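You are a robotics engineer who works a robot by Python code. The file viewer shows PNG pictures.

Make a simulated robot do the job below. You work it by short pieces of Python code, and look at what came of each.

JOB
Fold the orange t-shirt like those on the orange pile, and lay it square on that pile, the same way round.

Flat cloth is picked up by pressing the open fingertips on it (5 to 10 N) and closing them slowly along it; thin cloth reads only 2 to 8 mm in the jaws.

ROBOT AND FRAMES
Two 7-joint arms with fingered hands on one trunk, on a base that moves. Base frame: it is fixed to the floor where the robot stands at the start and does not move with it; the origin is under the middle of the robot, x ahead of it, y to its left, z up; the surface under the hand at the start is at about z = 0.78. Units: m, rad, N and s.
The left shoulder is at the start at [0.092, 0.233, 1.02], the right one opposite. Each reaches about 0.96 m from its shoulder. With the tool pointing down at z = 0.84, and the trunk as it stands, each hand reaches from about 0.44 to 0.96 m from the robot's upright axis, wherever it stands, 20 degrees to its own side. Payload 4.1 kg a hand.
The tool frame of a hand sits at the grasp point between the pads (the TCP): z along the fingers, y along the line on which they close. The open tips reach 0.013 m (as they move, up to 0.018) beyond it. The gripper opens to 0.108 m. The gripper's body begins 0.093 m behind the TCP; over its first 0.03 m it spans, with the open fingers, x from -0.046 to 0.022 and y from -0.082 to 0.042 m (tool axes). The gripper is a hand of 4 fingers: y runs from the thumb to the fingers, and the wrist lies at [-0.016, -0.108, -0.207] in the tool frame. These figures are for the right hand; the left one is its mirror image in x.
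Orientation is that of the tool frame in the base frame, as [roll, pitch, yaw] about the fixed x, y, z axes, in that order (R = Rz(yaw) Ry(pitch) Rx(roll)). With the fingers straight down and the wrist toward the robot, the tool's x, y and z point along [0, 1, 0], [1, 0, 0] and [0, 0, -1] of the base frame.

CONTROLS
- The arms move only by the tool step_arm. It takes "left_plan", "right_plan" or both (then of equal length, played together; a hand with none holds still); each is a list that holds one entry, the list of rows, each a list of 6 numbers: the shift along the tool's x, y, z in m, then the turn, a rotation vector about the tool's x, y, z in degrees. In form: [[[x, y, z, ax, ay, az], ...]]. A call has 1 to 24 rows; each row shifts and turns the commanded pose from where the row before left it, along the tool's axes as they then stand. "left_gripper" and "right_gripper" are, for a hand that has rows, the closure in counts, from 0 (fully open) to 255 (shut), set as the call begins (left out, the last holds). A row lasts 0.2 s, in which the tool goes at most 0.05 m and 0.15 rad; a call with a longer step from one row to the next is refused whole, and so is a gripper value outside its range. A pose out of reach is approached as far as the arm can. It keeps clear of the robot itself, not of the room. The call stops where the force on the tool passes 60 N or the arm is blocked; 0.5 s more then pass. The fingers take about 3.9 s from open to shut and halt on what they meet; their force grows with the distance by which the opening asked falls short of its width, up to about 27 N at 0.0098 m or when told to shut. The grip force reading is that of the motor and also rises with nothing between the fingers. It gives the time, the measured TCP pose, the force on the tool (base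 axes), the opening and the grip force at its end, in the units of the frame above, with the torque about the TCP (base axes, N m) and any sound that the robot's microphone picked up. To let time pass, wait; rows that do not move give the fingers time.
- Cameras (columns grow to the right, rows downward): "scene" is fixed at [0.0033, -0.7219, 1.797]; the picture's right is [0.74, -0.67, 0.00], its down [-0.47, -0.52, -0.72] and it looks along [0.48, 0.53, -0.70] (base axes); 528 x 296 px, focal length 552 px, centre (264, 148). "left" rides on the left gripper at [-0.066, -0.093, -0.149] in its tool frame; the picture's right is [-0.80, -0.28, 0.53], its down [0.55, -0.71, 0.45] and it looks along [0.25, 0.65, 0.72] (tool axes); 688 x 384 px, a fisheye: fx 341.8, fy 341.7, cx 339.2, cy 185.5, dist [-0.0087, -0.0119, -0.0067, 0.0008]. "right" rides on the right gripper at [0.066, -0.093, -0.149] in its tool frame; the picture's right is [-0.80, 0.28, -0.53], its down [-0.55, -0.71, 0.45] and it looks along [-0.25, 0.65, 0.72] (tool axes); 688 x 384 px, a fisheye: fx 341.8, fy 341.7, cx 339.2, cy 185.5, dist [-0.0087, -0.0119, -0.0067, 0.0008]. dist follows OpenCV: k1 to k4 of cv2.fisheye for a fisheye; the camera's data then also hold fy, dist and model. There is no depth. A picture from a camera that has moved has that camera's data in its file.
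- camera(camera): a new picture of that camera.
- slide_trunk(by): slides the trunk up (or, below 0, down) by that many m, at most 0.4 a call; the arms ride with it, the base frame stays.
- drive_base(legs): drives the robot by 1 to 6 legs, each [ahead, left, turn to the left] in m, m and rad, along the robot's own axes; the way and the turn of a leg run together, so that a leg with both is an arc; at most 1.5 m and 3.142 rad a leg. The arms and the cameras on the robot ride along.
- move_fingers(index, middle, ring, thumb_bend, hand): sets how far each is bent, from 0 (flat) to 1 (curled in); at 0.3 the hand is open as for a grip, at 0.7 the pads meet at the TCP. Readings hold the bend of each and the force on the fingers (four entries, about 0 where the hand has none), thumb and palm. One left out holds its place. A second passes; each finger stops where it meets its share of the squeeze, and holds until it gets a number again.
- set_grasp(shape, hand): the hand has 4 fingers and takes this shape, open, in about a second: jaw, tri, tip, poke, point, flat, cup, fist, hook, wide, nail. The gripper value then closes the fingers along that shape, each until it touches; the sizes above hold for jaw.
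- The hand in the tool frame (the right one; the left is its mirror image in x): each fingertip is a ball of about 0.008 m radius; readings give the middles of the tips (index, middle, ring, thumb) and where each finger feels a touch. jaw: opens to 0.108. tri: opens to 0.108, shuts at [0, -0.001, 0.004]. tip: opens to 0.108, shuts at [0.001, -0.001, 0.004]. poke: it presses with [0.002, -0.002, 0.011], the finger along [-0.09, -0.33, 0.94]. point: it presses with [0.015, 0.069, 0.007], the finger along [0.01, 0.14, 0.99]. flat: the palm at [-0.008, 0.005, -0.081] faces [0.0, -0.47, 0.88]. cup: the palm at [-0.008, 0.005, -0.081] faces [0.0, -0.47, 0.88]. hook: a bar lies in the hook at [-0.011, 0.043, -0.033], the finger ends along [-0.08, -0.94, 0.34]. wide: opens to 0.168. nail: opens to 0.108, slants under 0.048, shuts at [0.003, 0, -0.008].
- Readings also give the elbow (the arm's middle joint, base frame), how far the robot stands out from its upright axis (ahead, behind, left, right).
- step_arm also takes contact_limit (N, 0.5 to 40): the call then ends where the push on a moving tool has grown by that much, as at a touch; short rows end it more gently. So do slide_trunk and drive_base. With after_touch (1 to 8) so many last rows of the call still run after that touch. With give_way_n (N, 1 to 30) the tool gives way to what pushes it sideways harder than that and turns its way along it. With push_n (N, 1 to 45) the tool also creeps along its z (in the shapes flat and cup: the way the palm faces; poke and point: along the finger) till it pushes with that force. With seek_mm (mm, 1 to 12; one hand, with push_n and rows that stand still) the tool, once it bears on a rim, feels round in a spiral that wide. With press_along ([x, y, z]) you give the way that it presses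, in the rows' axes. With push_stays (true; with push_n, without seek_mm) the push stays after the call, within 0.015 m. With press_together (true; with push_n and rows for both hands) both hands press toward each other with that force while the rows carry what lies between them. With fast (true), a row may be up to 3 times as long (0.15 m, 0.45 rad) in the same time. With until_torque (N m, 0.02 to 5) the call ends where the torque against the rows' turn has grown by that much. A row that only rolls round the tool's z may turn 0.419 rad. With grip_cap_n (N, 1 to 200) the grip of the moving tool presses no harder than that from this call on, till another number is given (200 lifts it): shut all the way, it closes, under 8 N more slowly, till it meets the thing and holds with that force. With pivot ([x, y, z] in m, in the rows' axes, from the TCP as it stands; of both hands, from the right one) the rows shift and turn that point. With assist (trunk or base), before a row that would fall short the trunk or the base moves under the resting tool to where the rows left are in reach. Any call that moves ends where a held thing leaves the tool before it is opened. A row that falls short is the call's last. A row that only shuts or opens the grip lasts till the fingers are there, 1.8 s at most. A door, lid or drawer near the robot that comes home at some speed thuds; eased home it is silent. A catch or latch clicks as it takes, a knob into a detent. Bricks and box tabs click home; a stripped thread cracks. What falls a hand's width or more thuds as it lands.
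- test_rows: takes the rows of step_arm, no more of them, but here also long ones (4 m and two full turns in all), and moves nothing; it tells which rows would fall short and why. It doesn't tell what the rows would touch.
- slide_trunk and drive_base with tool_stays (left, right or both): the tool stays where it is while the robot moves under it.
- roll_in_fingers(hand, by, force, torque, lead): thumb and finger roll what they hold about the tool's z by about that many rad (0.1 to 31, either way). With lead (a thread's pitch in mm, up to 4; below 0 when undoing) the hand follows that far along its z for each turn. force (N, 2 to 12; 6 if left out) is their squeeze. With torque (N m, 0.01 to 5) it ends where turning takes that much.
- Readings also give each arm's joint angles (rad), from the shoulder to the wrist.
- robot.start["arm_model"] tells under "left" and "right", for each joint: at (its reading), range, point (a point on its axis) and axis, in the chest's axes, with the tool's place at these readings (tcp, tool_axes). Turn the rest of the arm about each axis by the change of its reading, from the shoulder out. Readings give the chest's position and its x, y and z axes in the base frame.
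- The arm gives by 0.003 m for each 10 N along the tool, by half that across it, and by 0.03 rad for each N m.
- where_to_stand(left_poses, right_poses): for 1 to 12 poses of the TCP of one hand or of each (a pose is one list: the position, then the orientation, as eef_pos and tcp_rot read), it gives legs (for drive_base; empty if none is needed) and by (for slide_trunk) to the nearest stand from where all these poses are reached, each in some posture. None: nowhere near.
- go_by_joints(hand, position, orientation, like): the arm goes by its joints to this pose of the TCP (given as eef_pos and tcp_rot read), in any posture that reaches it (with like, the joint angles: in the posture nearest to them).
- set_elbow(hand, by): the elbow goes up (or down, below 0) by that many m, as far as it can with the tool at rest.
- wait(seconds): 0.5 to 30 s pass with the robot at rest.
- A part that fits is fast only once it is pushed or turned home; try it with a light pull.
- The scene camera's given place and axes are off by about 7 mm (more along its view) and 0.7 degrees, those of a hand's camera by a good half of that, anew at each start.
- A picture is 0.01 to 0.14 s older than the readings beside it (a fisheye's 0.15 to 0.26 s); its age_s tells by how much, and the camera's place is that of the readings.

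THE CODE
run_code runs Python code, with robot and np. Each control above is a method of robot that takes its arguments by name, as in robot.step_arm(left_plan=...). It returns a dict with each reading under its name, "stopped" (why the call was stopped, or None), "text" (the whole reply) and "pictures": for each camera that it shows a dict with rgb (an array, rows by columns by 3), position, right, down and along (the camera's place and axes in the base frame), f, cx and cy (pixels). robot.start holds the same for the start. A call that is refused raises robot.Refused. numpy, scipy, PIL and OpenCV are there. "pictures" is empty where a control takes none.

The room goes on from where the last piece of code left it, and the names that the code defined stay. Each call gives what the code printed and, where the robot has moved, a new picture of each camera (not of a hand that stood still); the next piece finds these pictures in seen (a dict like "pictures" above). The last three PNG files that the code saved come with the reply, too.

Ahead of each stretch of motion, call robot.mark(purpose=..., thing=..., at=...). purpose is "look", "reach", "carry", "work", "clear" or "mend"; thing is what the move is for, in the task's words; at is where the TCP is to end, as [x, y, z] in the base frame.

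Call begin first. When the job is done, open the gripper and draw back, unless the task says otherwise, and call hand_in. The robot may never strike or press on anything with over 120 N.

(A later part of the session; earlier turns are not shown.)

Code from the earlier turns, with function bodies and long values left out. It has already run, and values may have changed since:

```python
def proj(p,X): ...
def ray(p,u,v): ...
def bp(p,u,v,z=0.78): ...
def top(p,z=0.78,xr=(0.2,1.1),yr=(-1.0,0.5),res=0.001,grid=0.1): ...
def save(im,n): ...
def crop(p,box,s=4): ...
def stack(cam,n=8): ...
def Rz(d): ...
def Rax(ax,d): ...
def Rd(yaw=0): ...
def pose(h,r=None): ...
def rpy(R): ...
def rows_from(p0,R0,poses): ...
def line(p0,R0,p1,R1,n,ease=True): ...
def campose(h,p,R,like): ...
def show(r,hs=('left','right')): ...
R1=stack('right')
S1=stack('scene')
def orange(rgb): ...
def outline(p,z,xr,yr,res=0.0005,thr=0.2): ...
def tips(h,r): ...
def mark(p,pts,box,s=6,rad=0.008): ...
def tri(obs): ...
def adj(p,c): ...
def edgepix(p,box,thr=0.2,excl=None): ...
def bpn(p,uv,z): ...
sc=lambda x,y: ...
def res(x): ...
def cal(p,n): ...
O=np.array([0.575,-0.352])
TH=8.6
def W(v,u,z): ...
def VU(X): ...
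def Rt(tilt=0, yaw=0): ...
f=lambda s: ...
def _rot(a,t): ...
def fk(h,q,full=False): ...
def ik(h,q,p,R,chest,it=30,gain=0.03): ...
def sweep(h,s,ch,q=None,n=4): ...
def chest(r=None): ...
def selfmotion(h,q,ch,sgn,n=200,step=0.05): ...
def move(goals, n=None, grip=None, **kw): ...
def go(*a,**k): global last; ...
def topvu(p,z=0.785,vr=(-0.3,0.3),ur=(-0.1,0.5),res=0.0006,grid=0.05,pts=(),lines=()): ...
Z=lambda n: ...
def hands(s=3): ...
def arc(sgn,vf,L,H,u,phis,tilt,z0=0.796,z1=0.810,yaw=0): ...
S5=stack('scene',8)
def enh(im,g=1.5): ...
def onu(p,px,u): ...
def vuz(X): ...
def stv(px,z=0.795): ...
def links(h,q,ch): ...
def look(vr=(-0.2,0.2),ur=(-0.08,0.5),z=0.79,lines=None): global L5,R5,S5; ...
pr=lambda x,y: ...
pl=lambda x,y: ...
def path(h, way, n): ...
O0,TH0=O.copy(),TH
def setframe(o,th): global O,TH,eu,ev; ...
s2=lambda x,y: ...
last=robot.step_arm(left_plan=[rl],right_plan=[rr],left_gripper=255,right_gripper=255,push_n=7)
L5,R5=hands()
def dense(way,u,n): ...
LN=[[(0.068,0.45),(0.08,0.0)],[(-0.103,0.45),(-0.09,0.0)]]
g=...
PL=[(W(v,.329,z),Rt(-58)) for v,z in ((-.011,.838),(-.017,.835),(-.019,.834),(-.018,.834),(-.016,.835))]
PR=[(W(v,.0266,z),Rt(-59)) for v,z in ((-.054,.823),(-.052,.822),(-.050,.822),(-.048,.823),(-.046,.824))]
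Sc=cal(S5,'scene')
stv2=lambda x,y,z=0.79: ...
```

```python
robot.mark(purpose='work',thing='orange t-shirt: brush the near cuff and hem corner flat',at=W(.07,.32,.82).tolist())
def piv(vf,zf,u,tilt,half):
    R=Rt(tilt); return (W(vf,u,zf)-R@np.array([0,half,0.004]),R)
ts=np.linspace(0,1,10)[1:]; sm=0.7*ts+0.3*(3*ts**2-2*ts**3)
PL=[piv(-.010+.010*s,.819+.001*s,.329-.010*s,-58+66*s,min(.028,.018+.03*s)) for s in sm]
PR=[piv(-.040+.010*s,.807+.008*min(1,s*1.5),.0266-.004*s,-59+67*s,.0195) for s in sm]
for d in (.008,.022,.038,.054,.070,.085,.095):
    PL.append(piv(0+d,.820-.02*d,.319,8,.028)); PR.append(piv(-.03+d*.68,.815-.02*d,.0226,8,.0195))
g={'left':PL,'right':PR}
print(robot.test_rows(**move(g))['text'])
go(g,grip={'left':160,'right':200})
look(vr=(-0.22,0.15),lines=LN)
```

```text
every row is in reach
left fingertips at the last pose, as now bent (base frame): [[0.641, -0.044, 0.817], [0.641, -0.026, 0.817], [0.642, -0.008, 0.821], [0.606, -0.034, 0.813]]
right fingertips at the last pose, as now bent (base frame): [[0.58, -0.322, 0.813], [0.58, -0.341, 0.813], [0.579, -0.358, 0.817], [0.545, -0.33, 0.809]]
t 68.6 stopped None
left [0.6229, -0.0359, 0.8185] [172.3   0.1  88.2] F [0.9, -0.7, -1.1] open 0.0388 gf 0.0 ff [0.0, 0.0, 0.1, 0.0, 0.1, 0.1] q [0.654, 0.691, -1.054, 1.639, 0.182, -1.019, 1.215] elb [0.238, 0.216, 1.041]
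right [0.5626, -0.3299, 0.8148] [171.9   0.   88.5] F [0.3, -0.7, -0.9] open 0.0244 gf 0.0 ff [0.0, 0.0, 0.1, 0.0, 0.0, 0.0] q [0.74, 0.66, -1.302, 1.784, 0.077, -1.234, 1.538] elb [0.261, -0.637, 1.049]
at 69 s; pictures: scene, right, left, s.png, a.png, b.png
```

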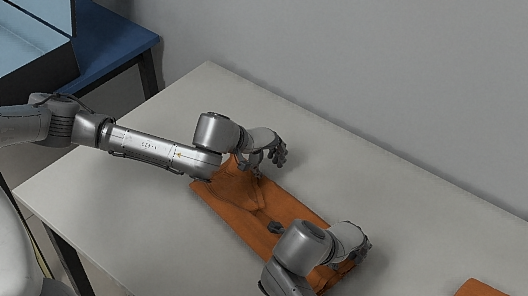

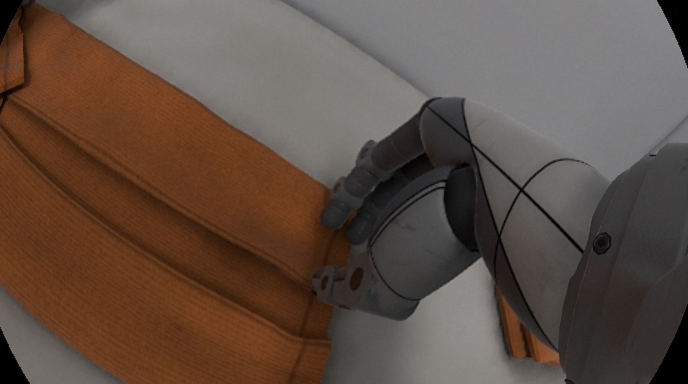

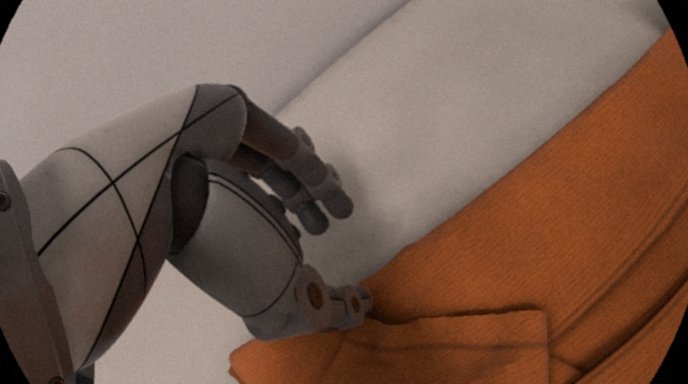

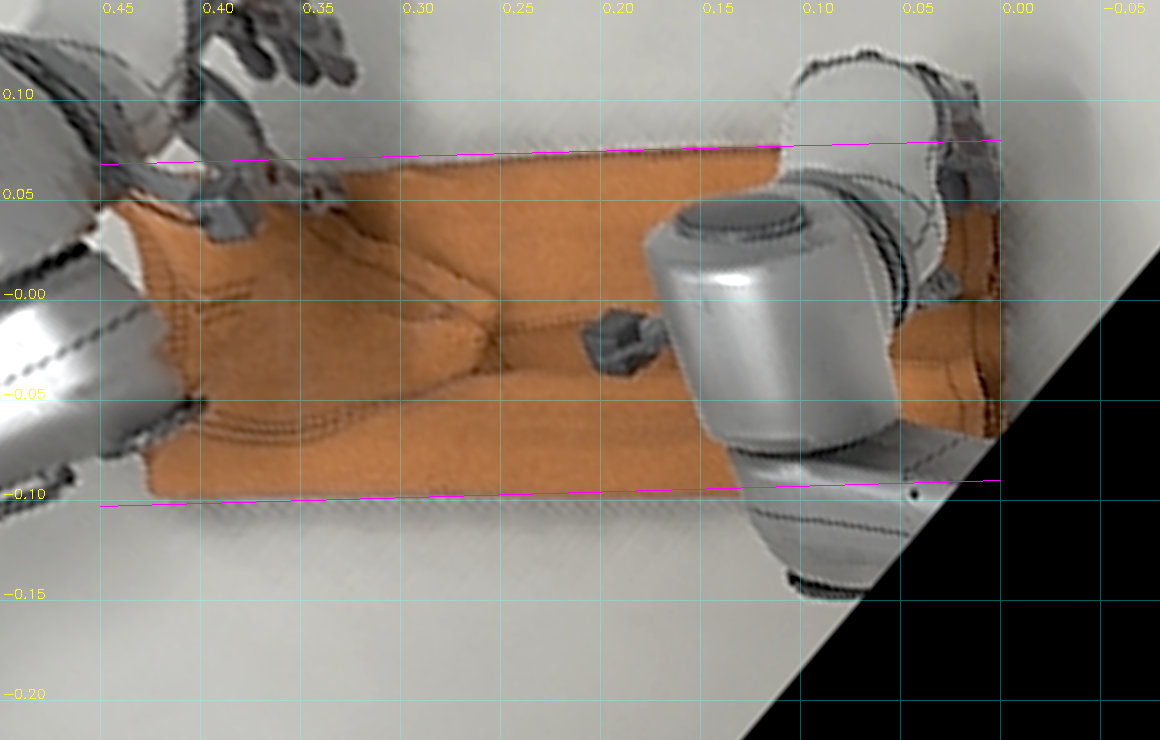

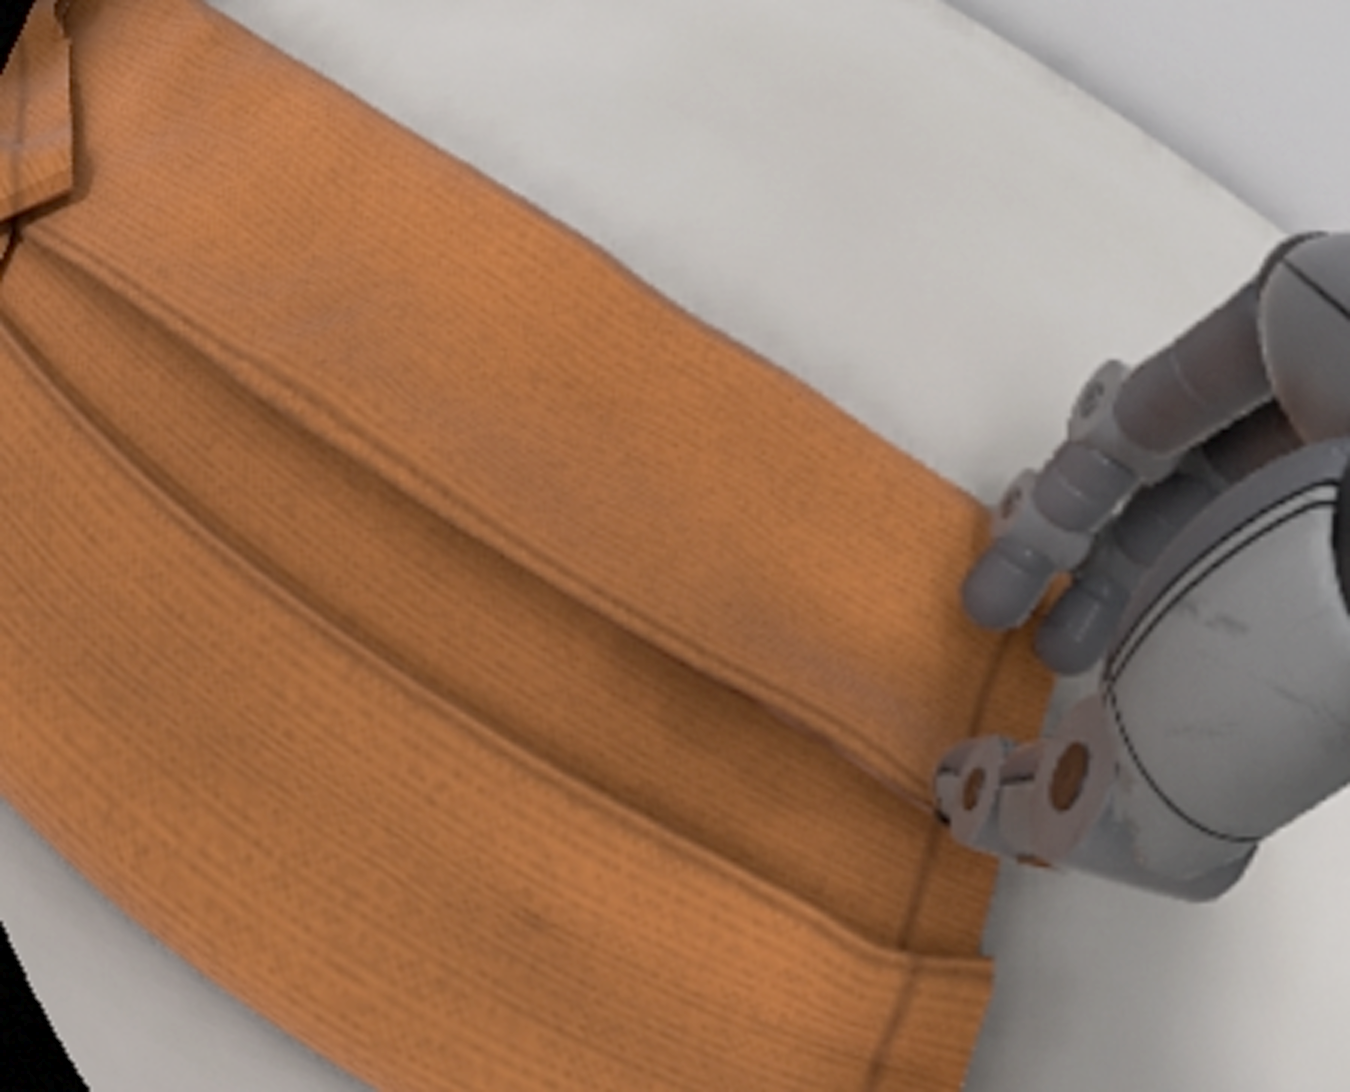

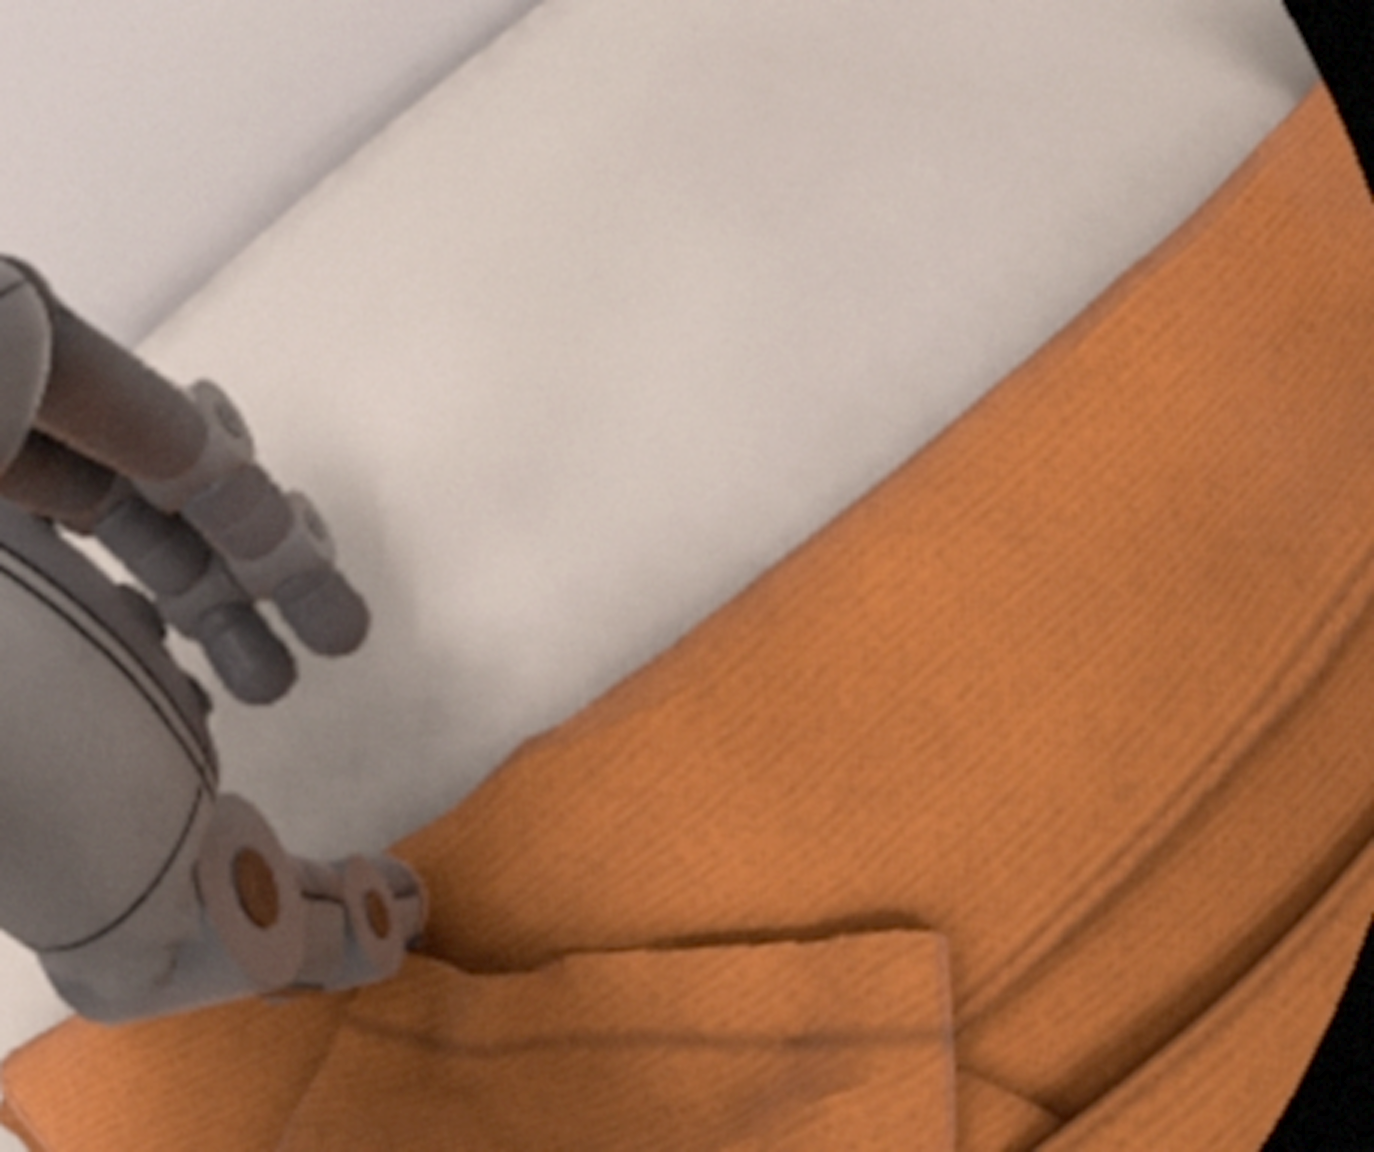

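```python
ch=chest()
def fold3(v=-0.015):
    return [(W(v,u,z),Rt(t,-90)) for u,z,t in ((.39,.80,0),(.37,.87,-10),(.31,.93,-22),(.22,.955,-35),(.13,.935,-47),(.07,.885,-56),(.045,.85,-60))]+[(W(v,.04,.83),Rt(8,-90)),(W(v,-.04,.83),Rt(8,-90))]
for dy,dx,dz in ((0,0,0),(-0.1,0,0),(-0.2,0,0),(-0.2,0.05,0),(-0.3,0.05,0),(-0.2,0,-0.1),(0,0,-0.1)):
    c2=(ch[0]+np.array([dx,dy,dz]),ch[1])
    o=sweep('left',[pose('left')]+fold3(),c2,np.array(last['left_joint angles']),n=5)
    print(dy,dx,dz,[(round(e,3),round(float(m),2)) for e,m,q,el in o[1:]],np.round(o[-3][2],2))
    # carry poses
    pc=np.array([0.672,-0.655,0]); 
    sl=[(W(-.01,.21,.80),Rt(0,-90)),(pc+[-.015,.09,.82],Rt(0,-79))]; sr=[(W(-.01,.02,.80),Rt(0,90)),(pc+[.015,-.09,.82],Rt(0,101))]
    for h,s in (('left',sl),('right',sr)):
        o=sweep(h,[pose(h)]+s,c2,np.array(last[h+'_joint angles']),n=8); print('    ',h,[(round(e,3),round(float(m),2)) for e,m,q,el in o[1:]],np.round(o[1][2],2))
p0,R0_=pose('left'); print(robot.test_rows(left_plan=[rows_from(p0,R0_,[(W(.03,.36,.87),Rt(0,-40))]+fold3())])['text'])
```

```text
0 0 0 [(np.float64(0.0), 0.81), (np.float64(0.0), 0.87), (np.float64(0.0), 0.76), (np.float64(0.0), 0.71), (np.float64(0.0), 0.6), (np.float64(0.0), 0.35), (np.float64(0.006), 0.04), (np.float64(0.0), 0.82), (np.float64(0.0), 0.63)] [ 1.41 -0.36 -1.75  0.36  1.53 -1.5  -0.56]
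     left [(np.float64(0.0), 1.01), (np.float64(0.094), 0.13)] [ 1.14  0.7  -1.5   1.48  1.86 -0.67 -0.88]
     right [(np.float64(0.0), 0.12), (np.float64(0.117), 0.03)] [ 1.52  0.63 -2.45  1.45  0.62  0.41  0.73]
-0.1 0 0 [(np.float64(0.0), 0.77), (np.float64(0.0), 0.93), (np.float64(0.0), 0.77), (np.float64(0.0), 0.68), (np.float64(0.0), 0.59), (np.float64(0.0), 0.56), (np.float64(0.0), 0.49), (np.float64(0.0), 0.98), (np.float64(0.0), 0.86)] [ 1.43  0.09 -1.76  1.1   1.48 -1.46 -0.26]
     left [(np.float64(0.0), 0.91), (np.float64(0.057), 0.2)] [ 1.06  0.85 -1.41  1.47  1.95 -0.77 -1.09]
     right [(np.float64(0.0), 0.83), (np.float64(0.069), 0.21)] [ 1.3   0.59 -1.73  1.49  1.88 -0.45 -0.68]
-0.2 0 0 [(np.float64(0.0), 0.28), (np.float64(0.0), 0.61), (np.float64(0.0), 0.72), (np.float64(0.0), 0.76), (np.float64(0.0), 0.58), (np.float64(0.0), 0.48), (np.float64(0.0), 0.48), (np.float64(0.0), 1.1), (np.float64(0.0), 1.02)] [ 1.43  0.31 -1.81  0.95 -1.62  1.38  2.52]
     left [(np.float64(0.0), 0.86), (np.float64(0.016), 0.2)] [ 0.93  0.95 -1.23  1.38  2.   -0.95 -1.29]
     right [(np.float64(0.0), 0.78), (np.float64(0.043), 0.24)] [ 1.33  0.38 -1.73  1.35  1.8  -0.46 -0.52]
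-0.2 0.05 0 [(np.float64(0.0), 0.24), (np.float64(0.0), 0.56), (np.float64(0.0), 0.69), (np.float64(0.0), 0.75), (np.float64(0.0), 0.43), (np.float64(0.0), 0.32), (np.float64(0.0), 0.31), (np.float64(0.0), 1.14), (np.float64(0.0), 1.09)] [ 1.44  0.36 -1.81  1.18 -1.66  1.38  2.69]
     left [(np.float64(0.0), 0.17), (np.float64(0.0), 0.31)] [ 1.39  0.96 -2.4   1.44  0.21  0.58  0.76]
     right [(np.float64(0.0), 0.59), (np.float64(0.003), 0.32)] [ 1.44  0.4  -1.97  1.57  1.49 -0.21 -0.07]
-0.3 0.05 0 [(np.float64(0.0), 0.33), (np.float64(0.0), 0.67), (np.float64(0.0), 0.79), (np.float64(0.0), 0.84), (np.float64(0.0), 0.58), (np.float64(0.0), 0.4), (np.float64(0.0), 0.36), (np.float64(0.0), 1.09), (np.float64(0.0), 1.13)] [ 1.36  0.6  -1.75  1.34 -1.78  1.38  2.64]
     left [(np.float64(0.0), 0.29), (np.float64(0.0), 0.52)] [ 1.26  1.08 -2.28  1.24  0.03  0.8   0.79]
     right [(np.float64(0.0), 0.59), (np.float64(0.0), 0.73)] [ 1.42  0.18 -1.86  1.35  1.58 -0.33 -0.11]
-0.2 0 -0.1 [(np.float64(0.0), 0.65), (np.float64(0.0), 0.66), (np.float64(0.0), 0.62), (np.float64(0.0), 0.55), (np.float64(0.0), 0.53), (np.float64(0.0), 0.54), (np.float64(0.0), 0.55), (np.float64(0.0), 0.79), (np.float64(0.0), 0.79)] [ 1.6   0.45 -1.79  1.56  1.57 -1.46 -0.19]
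     left [(np.float64(0.0), 0.9), (np.float64(0.0), 0.5)] [ 0.97  1.07 -1.1   1.57  1.97 -1.06 -1.12]
     right [(np.float64(0.0), 0.9), (np.float64(0.019), 0.14)] [ 1.36  0.5  -1.54  1.55  1.64 -0.64 -0.33]
0 0 -0.1 [(np.float64(0.0), 0.88), (np.float64(0.0), 0.77), (np.float64(0.0), 0.7), (np.float64(0.0), 0.61), (np.float64(0.0), 0.54), (np.float64(0.0), 0.46), (np.float64(0.0), 0.27), (np.float64(0.0), 0.93), (np.float64(0.0), 0.74)] [ 1.63 -0.13 -1.71  0.82  1.68 -1.58 -0.36]
     left [(np.float64(0.0), 0.85), (np.float64(0.086), 0.15)] [ 1.15  0.8  -1.3   1.67  1.75 -0.85 -0.69]
     right [(np.float64(0.0), 0.79), (np.float64(0.085), 0.22)] [ 1.27  0.91 -1.51  1.72  1.88 -0.68 -0.71]
left hand would fall short: row 8, 9, 10 (row 8: the arm would meet the robot's body; short by 0.015 m and 0.017 rad; another posture of the arm reaches the last pose; with assist the robot looks for a place from which the rows are in reach)
left fingertips at the last pose, as now bent (base frame): [[0.524, -0.418, 0.829], [0.542, -0.42, 0.829], [0.56, -0.42, 0.833], [0.536, -0.364, 0.822]]
at 69 s; pictures: scene
```

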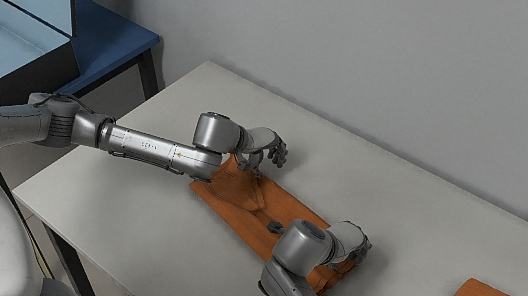

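```python
preL=(W(-.015,.40,.87),Rt(0,-90)); waitR=(W(-.01,-.17,.92),Rt(0,70))
qL=sweep('left',[pose('left'),preL],ch,np.array(last['left_joint angles']),n=8)[-1][2]
qR=sweep('right',[pose('right'),waitR],ch,np.array(last['right_joint angles']),n=8)[-1][2]
print(qL,qR)
def track(h,q,pz,c0,c1):
    for t in np.linspace(0,1,7)[1:]: q,e,m,el=ik(h,q,*pz,(c0[0]+(c1[0]-c0[0])*t,c0[1]),it=10)
    return q,e,m
out=[]
for dy in (-0.2,-0.26,-0.32):
  for dx in (0.02,0.06):
    for dz in (0,-0.06,-0.12):
        c2=(ch[0]+np.array([dx,dy,dz]),ch[1])
        q,e,m=track('left',qL,preL,ch,c2); o=sweep('left',[preL]+fold3()+sl,c2,q,n=5)
        q2,e2,m2=track('right',qR,waitR,ch,c2); o2=sweep('right',[waitR]+sr,c2,q2,n=8)
        out.append((max(a[0] for a in o+o2),min(a[1] for a in o+o2),dy,dx,dz,[round(float(a[1]),2) for a in o],[round(float(a[1]),2) for a in o2],round(o[-1][2][3],2),round(o2[-1][2][3],2)))
for r in sorted(out,key=lambda r:r[0]*10-r[1])[:10]: print(np.round(r[:5],3),*r[5:])
```

```text
[ 1.0452  1.0461 -1.2723  1.5296  2.0427 -0.9487 -1.1842] [ 1.2405  1.2771 -1.5728  1.7919  2.0159 -0.5744 -0.7468]
[ 0.     0.475 -0.32   0.06   0.   ] [0.48, 0.48, 0.65, 0.71, 0.56, 0.5, 0.51, 0.55, 0.79, 0.71, 0.87, 0.83] [0.49, 0.57, 0.78] 1.28 0.91
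[ 0.     0.452 -0.26   0.02  -0.12 ] [0.48, 0.54, 0.58, 0.58, 0.52, 0.5, 0.52, 0.55, 0.71, 0.67, 0.83, 0.76] [0.45, 0.8, 0.54] 1.17 0.74
[ 0.     0.434 -0.26   0.06   0.   ] [0.63, 0.65, 0.74, 0.71, 0.51, 0.51, 0.52, 0.56, 0.73, 0.7, 0.92, 0.7] [0.43, 0.72, 0.71] 1.17 0.81
[ 0.     0.421 -0.32   0.06  -0.06 ] [0.45, 0.5, 0.61, 0.65, 0.53, 0.45, 0.5, 0.54, 0.69, 0.61, 0.81, 0.91] [0.42, 0.64, 0.77] 1.4 1.08
[ 0.    0.4  -0.26  0.02 -0.06] [0.52, 0.56, 0.64, 0.64, 0.57, 0.52, 0.53, 0.56, 0.79, 0.75, 0.89, 0.68] [0.49, 0.74, 0.4] 1.05 0.43
[ 0.     0.399 -0.2    0.06   0.   ] [0.76, 0.78, 0.81, 0.62, 0.49, 0.52, 0.54, 0.57, 0.71, 0.72, 0.86, 0.55] [0.4, 0.86, 0.54] 1.0 0.58
[ 0.     0.387 -0.2    0.02  -0.12 ] [0.6, 0.66, 0.65, 0.6, 0.53, 0.51, 0.53, 0.55, 0.69, 0.69, 0.83, 0.61] [0.42, 0.85, 0.39] 1.0 0.42
[ 0.     0.376 -0.32   0.06  -0.12 ] [0.41, 0.48, 0.56, 0.58, 0.51, 0.43, 0.47, 0.53, 0.61, 0.53, 0.75, 0.97] [0.38, 0.69, 0.73] 1.49 1.18
[ 0.     0.362 -0.26   0.06  -0.06 ] [0.6, 0.64, 0.69, 0.67, 0.48, 0.46, 0.52, 0.56, 0.63, 0.59, 0.84, 0.78] [0.36, 0.79, 0.7] 1.3 1.0
[ 0.     0.349 -0.32   0.02  -0.06 ] [0.35, 0.35, 0.55, 0.61, 0.57, 0.52, 0.52, 0.55, 0.77, 0.76, 0.81, 0.81] [0.55, 0.59, 0.63] 1.17 0.67
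at 69 s; pictures: none, as the robot has not moved
```

```python
robot.mark(purpose='reach',thing='orange t-shirt, collar',at=preL[0].tolist())
g={'left':path('left',[(W(.072,.325,.845),Rt(6,-12)),(W(.04,.37,.872),Rt(2,-50)),preL],15),
   'right':path('right',[(W(.037,.018,.842),Rt(6,9)),(W(.02,-.06,.895),Rt(2,38)),waitR],15)}
print(robot.test_rows(**move(g))['text'][:200])
go(g,grip={'left':150,'right':140})
S6=stack('scene'); L6=stack('left',5); R6=stack('right',5)
last=robot.drive_base(legs=[[0.06,-0.27,0.0]],tool_stays='both'); show(last); ch=chest(); print(ch[0])
save(enh(topvu(cal(S6,'scene'),z=0.792,vr=(-0.2,0.15),ur=(-0.08,0.5),res=0.0005,lines=LN)),'s.png')
L5=stack('left',5); R5=stack('right',5)
save(enh(topvu(L5,z=0.792,vr=(-0.2,0.15),ur=(-0.08,0.5),res=0.0005,lines=LN,pts=tips('left',last))),'a.png')
save(enh(topvu(R5,z=0.792,vr=(-0.2,0.15),ur=(-0.08,0.5),res=0.0005,lines=LN)),'b.png')
```

```text
every row is in reach
left fingertips at the last pose, as now bent (base frame): [[0.537, 0.022, 0.866], [0.555, 0.02, 0.866], [0.573, 0.02, 0.87], [0.548, 0.077, 0.867]]
right fingertips at the last
t 72.0 stopped None
left [0.545, 0.0487, 0.8699] [-180.    -0.3   -1.9] F [1.5, 1.3, -1.1] open 0.0434 gf 0.0 ff [0.0, 0.0, 0.0, 0.1, 0.0, 0.1] q [1.009, 1.051, -1.223, 1.548, 2.007, -0.962, -1.173] elb [0.269, 0.291, 1.206]
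right [0.532, -0.5224, 0.9196] [179.9   0.2 157.9] F [1.1, 0.9, -0.8] open 0.0476 gf 0.1 ff [0.0, 0.1, 0.0, 0.0, 0.0, 0.0] q [1.229, 1.29, -1.562, 1.817, 1.979, -0.562, -0.714] elb [0.235, -0.767, 1.297]
t 78.4 stopped None
left [0.5471, 0.0436, 0.8695] [179.9  -0.2  -1.9] F [0.7, 1.0, -0.9] open 0.0434 gf 0.1 ff [0.1, 0.0, 0.0, 0.0, 0.0, 0.0] q [0.827, 1.253, -1.07, 1.119, 2.239, -1.33, -1.782] elb [0.259, 0.071, 1.219]
right [0.5331, -0.5266, 0.9202] [180.    0.2 157.8] F [1.0, -1.0, -1.7] open 0.0476 gf 0.2 ff [0.0, 0.0, 0.0, 0.1, 0.0, 0.0] q [1.241, 0.887, -1.614, 2.077, 0.895, -0.616, 0.538] elb [0.389, -0.94, 1.235]
[-0.0129 -0.4925  1.2716]
at 78 s; pictures: scene, right, left, s.png, a.png, b.png
```

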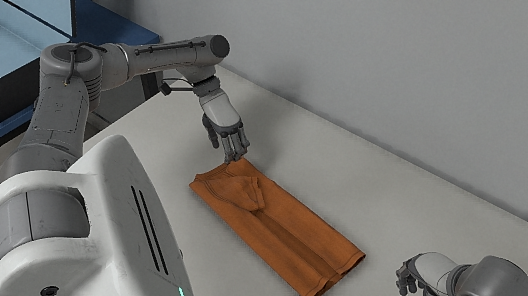

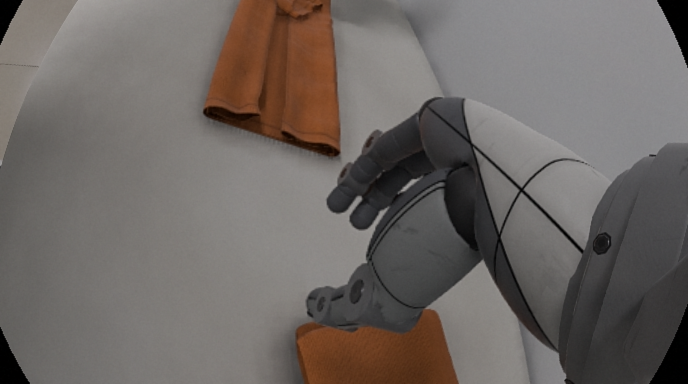

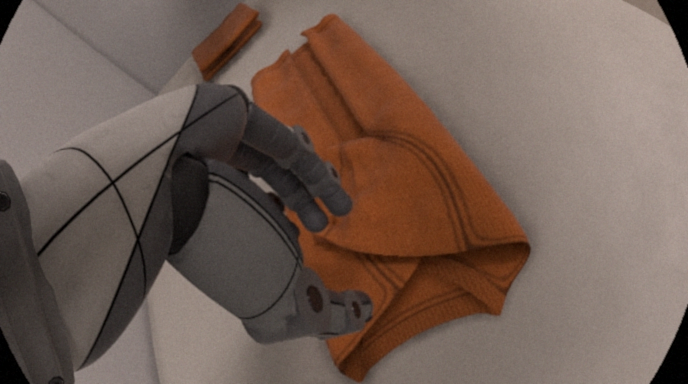

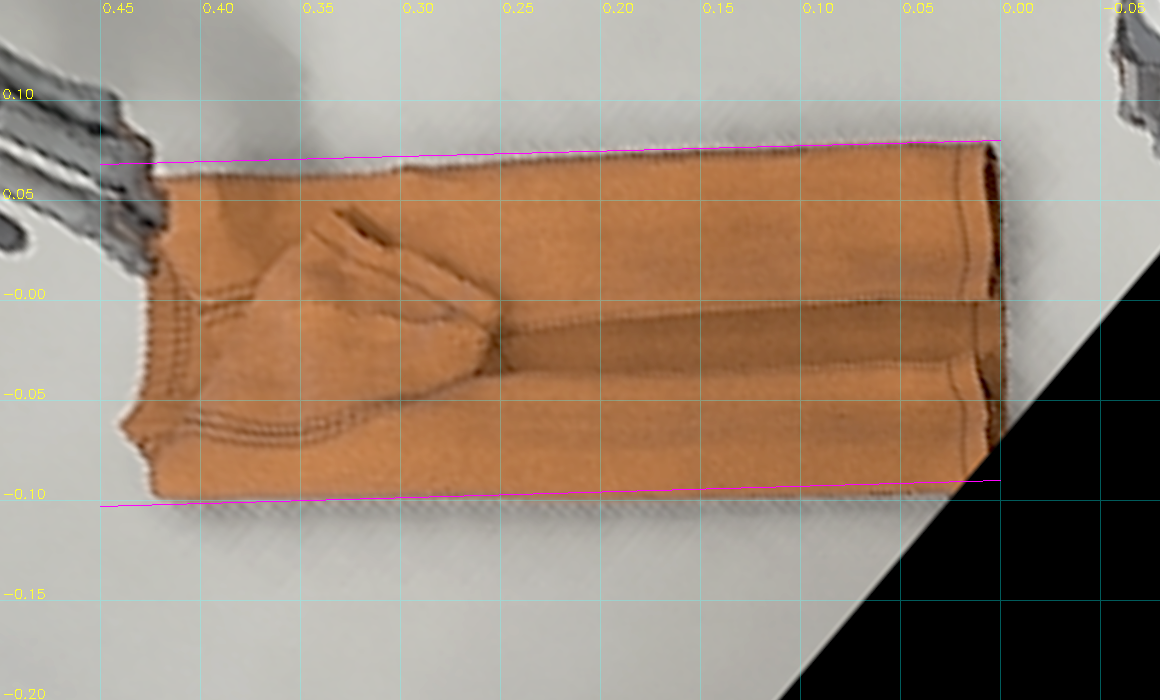

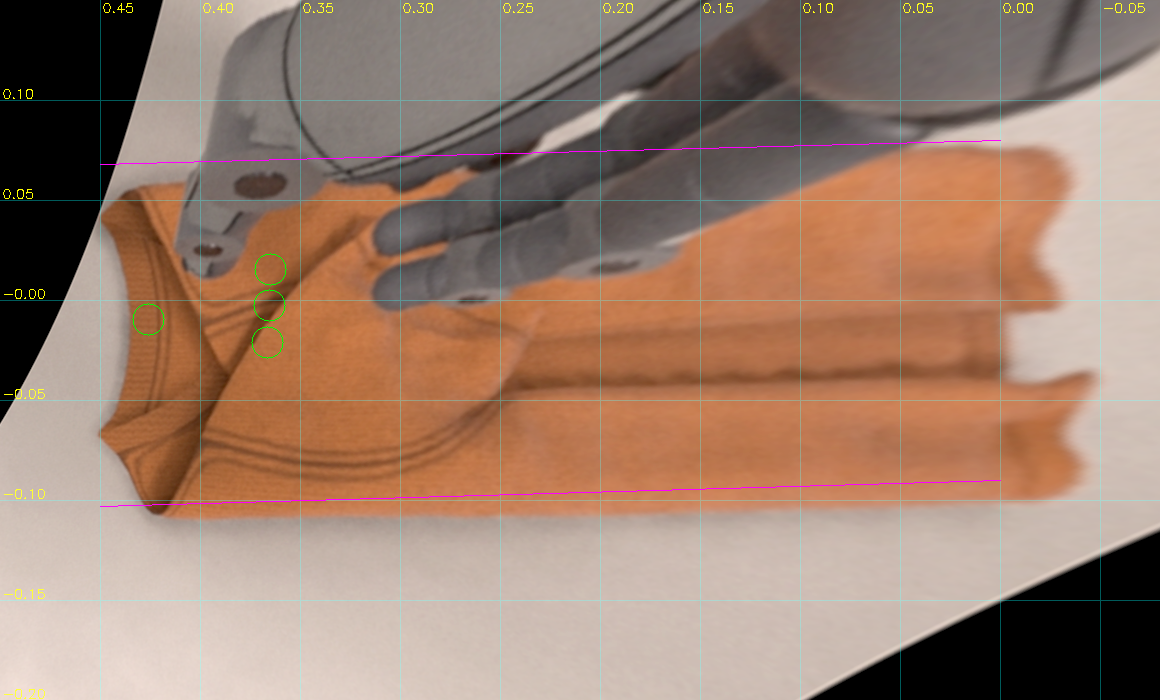

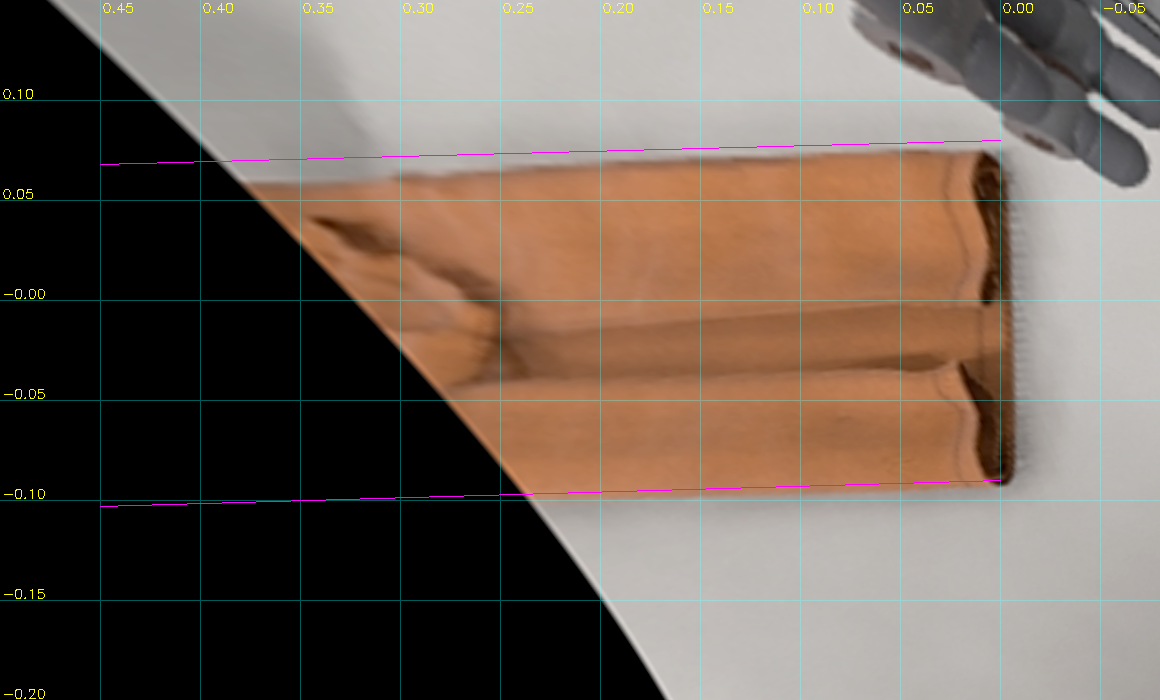

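```python
L5=stack('left',16); S5=stack('scene',8)
save(enh(crop(L5,(320,225,545,384),6),1.7),'a.png')
save(enh(crop(R1,(195,165,300,295),8),1.8),'b.png')
save(enh(crop(S1,(175,150,240,205),16),1.5),'c.png')
```

```text
at 78 s; pictures: a.png, b.png, c.png
```

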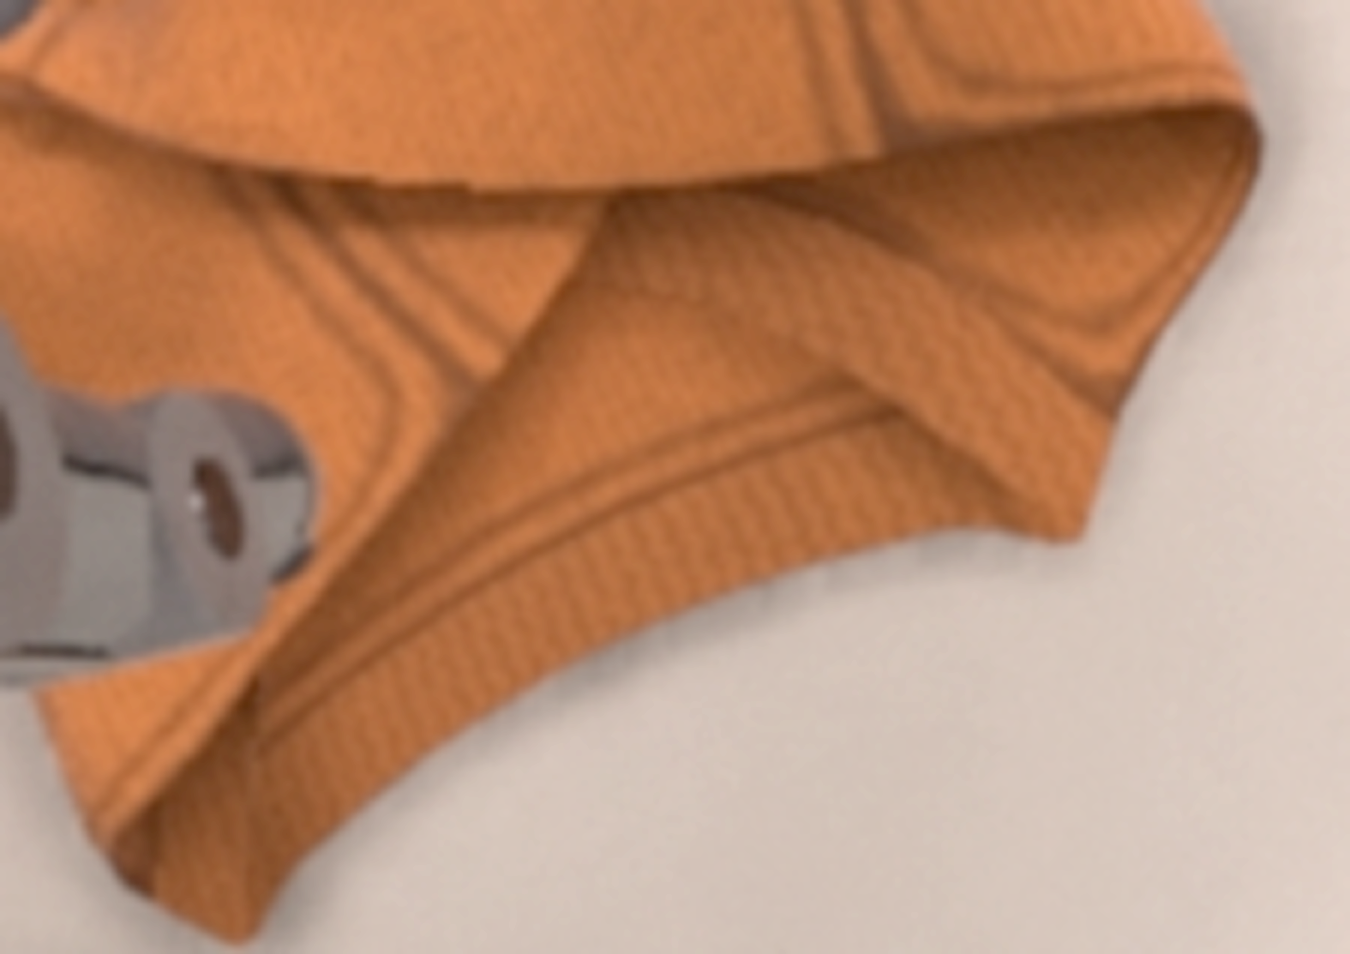

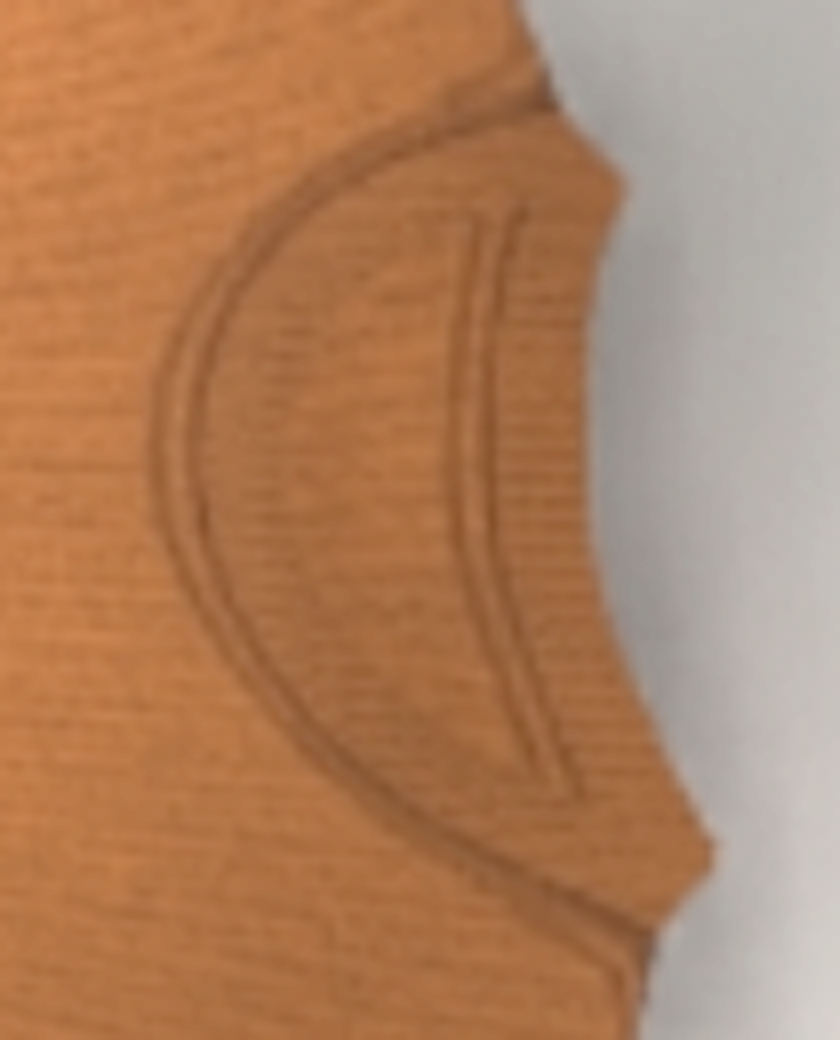

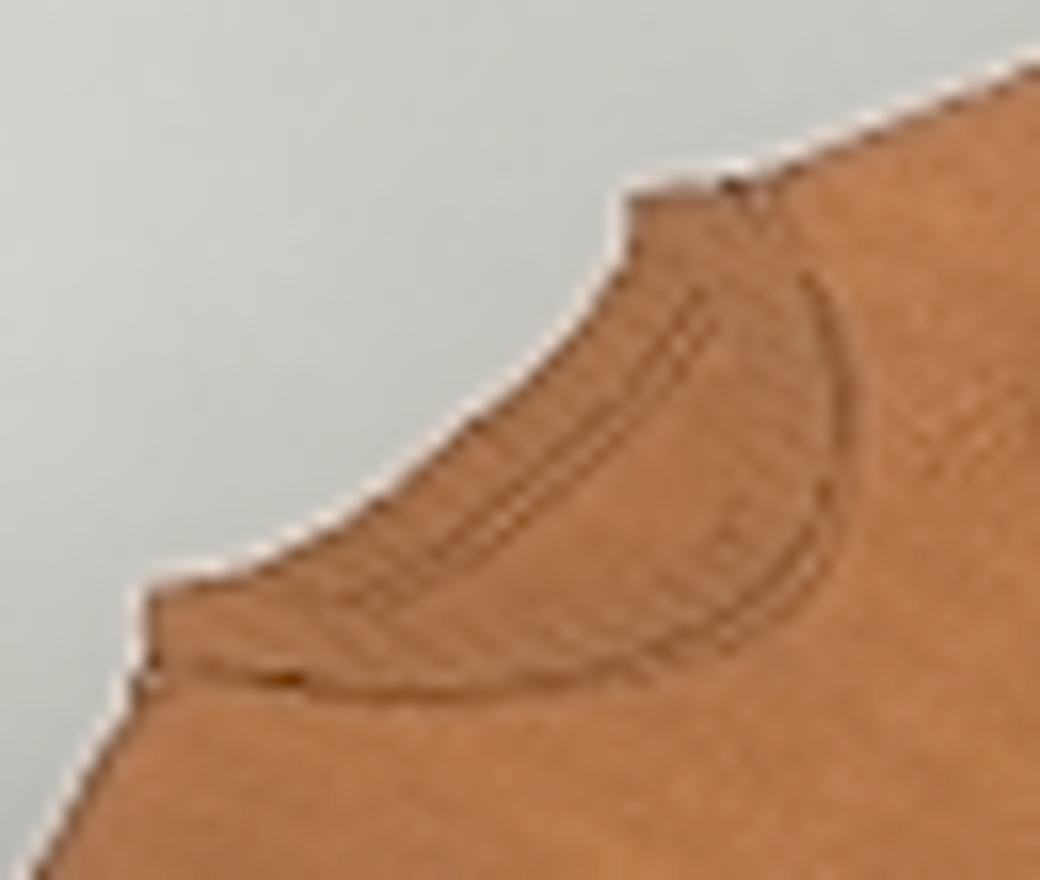

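```python
FRAME2=(O.copy(),TH)
# table edges in the table's frame
setframe(O0,TH0)
print('near edge',[np.round(VU(bp(cal(S5,'scene'),*p,0.78)),3).tolist() for p in ()])
save(np.hstack([topvu(R5,z=0.78,vr=(-0.45,0.45),ur=(-0.5,0.5),res=0.0015,grid=0.1),topvu(cal(S6,'scene'),z=0.78,vr=(-0.45,0.45),ur=(-0.2,0.9),res=0.0015,grid=0.1)]),'a.png')
def W2(v,u,z):
    o,t=FRAME2; c,s=np.cos(np.radians(t)),np.sin(np.radians(t)); return np.array([o[0]+v*c-u*s,o[1]+v*s+u*c,z])
def R2_(tilt,yaw=0): return Rd(FRAME2[1]+yaw)@Rax([1,0,0],-tilt)
def Dpath(h,vt,ttop):
    L=h=='left'; u=.33 if L else .025; dz=0 if L else -.095
    s=[(W2(.02 if L else -.045,u,.80),R2_(10)),(W2(-.07,u,.93+dz),R2_(30)),(W2(-.07,u,1.15+dz),R2_(ttop)),(W(vt-.02,u,1.30+dz),Rt(ttop)),(W(vt+.2,u,1.12+dz),Rt(ttop*.8)),(W(vt+.415,u,.925+dz),Rt(25)),(W(vt+(.27 if L else .35),u,.83),Rt(38))]
    s+=[(W(vt+(.085 if L else .165),u,.795),Rt(0)),(W(vt+(.30 if L else .25),u,.83),Rt(-55))]
    return s
out=[]
for bx in (-0.1,-0.16,-0.22):
  for by in (-0.25,-0.35,-0.49):
    for cz in (1.07,1.17,1.27):
      for ttop in (25,55):
        c2=(np.array([bx,by,cz]),np.eye(3)); o=[]
        for h in ('left','right'): o+=sweep(h,Dpath(h,-0.23,ttop),c2,n=3)
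        out.append((max(a[0] for a in o),min(a[1] for a in o),bx,by,cz,ttop,[round(float(a[1]),2) for a in o],[round(float(a[0]),2) for a in o]))
for r in sorted(out,key=lambda r:r[0]*10-r[1])[:10]: print(np.round(r[:6],3),r[6],r[7] if r[0]>0.005 else '')
```

```text
near edge []
[ 0.031  0.031 -0.1   -0.35   1.07  25.   ] [0.52, 0.11, 0.16, 0.05, 0.18, 0.83, 0.45, 0.08, 0.1, 0.42, 0.16, 0.17, 0.03, 0.39, 0.79, 0.88, 0.5, 0.2] [0.0, 0.0, 0.0, 0.0, 0.0, 0.0, 0.0, 0.02, 0.0, 0.0, 0.0, 0.0, 0.03, 0.0, 0.0, 0.0, 0.0, 0.03]
[ 0.051  0.032 -0.16  -0.25   1.07  25.   ] [0.69, 0.21, 0.29, 0.1, 0.32, 1.03, 0.59, 0.11, 0.23, 0.51, 0.37, 0.26, 0.03, 0.47, 0.82, 0.94, 0.58, 0.25] [0.0, 0.0, 0.0, 0.0, 0.0, 0.0, 0.0, 0.0, 0.04, 0.0, 0.0, 0.0, 0.01, 0.0, 0.0, 0.0, 0.0, 0.05]
[ 0.056  0.03  -0.1   -0.25   1.07  25.   ] [0.48, 0.03, 0.14, 0.03, 0.14, 0.78, 0.41, 0.06, 0.12, 0.32, 0.21, 0.08, 0.05, 0.28, 0.93, 0.91, 0.38, 0.2] [0.0, 0.0, 0.0, 0.0, 0.0, 0.0, 0.0, 0.03, 0.0, 0.0, 0.0, 0.0, 0.06, 0.0, 0.0, 0.0, 0.0, 0.0]
[ 0.072  0.075 -0.16  -0.35   1.07  25.   ] [0.72, 0.28, 0.33, 0.11, 0.34, 1.08, 0.63, 0.12, 0.23, 0.55, 0.33, 0.28, 0.07, 0.58, 0.64, 0.81, 0.69, 0.18] [0.0, 0.0, 0.0, 0.0, 0.0, 0.0, 0.0, 0.0, 0.05, 0.0, 0.0, 0.0, 0.0, 0.0, 0.0, 0.0, 0.0, 0.07]
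[ 0.072  0.075 -0.1   -0.49   1.07  25.   ] [0.69, 0.43, 0.07, 0.18, 0.34, 0.99, 0.62, 0.15, 0.2, 0.43, 0.2, 0.25, 0.25, 0.66, 0.4, 0.57, 0.58, 0.32] [0.0, 0.0, 0.0, 0.0, 0.0, 0.0, 0.0, 0.0, 0.03, 0.0, 0.0, 0.0, 0.0, 0.0, 0.0, 0.0, 0.0, 0.07]
[ 0.072  0.037 -0.16  -0.25   1.17  25.   ] [0.84, 0.34, 0.2, 0.04, 0.26, 1.08, 0.81, 0.28, 0.28, 0.67, 0.55, 0.27, 0.08, 0.5, 0.63, 0.73, 0.69, 0.39] [0.0, 0.0, 0.0, 0.05, 0.0, 0.0, 0.0, 0.0, 0.05, 0.0, 0.0, 0.0, 0.07, 0.0, 0.0, 0.0, 0.0, 0.06]
[ 0.072  0.028 -0.1   -0.49   1.07  55.   ] [0.69, 0.43, 0.24, 0.03, 0.24, 0.99, 0.63, 0.14, 0.21, 0.43, 0.2, 0.06, 0.04, 0.51, 0.4, 0.57, 0.62, 0.33] [0.0, 0.0, 0.0, 0.05, 0.0, 0.0, 0.0, 0.0, 0.03, 0.0, 0.0, 0.0, 0.0, 0.0, 0.0, 0.0, 0.0, 0.07]
[ 0.076  0.023 -0.16  -0.25   1.07  55.   ] [0.69, 0.21, 0.16, 0.1, 0.27, 0.49, 0.43, 0.04, 0.08, 0.51, 0.37, 0.24, 0.02, 0.38, 0.46, 0.51, 0.29, 0.22] [0.0, 0.0, 0.0, 0.08, 0.0, 0.0, 0.0, 0.0, 0.04, 0.0, 0.0, 0.0, 0.06, 0.0, 0.0, 0.0, 0.0, 0.06]
[ 0.079  0.037 -0.1   -0.35   1.17  25.   ] [0.68, 0.24, 0.08, 0.08, 0.11, 0.93, 0.66, 0.15, 0.3, 0.48, 0.28, 0.09, 0.04, 0.4, 0.67, 0.78, 0.62, 0.22] [0.0, 0.0, 0.0, 0.08, 0.0, 0.0, 0.0, 0.0, 0.01, 0.0, 0.0, 0.0, 0.07, 0.0, 0.0, 0.0, 0.0, 0.04]
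[ 0.08   0.045 -0.16  -0.35   1.17  25.   ] [0.88, 0.4, 0.25, 0.06, 0.29, 1.18, 0.84, 0.29, 0.22, 0.62, 0.44, 0.2, 0.04, 0.59, 0.29, 0.69, 0.76, 0.45] [0.0, 0.0, 0.0, 0.05, 0.0, 0.0, 0.0, 0.0, 0.06, 0.0, 0.0, 0.0, 0.03, 0.0, 0.0, 0.0, 0.0, 0.08]
at 78 s; pictures: a.png
```

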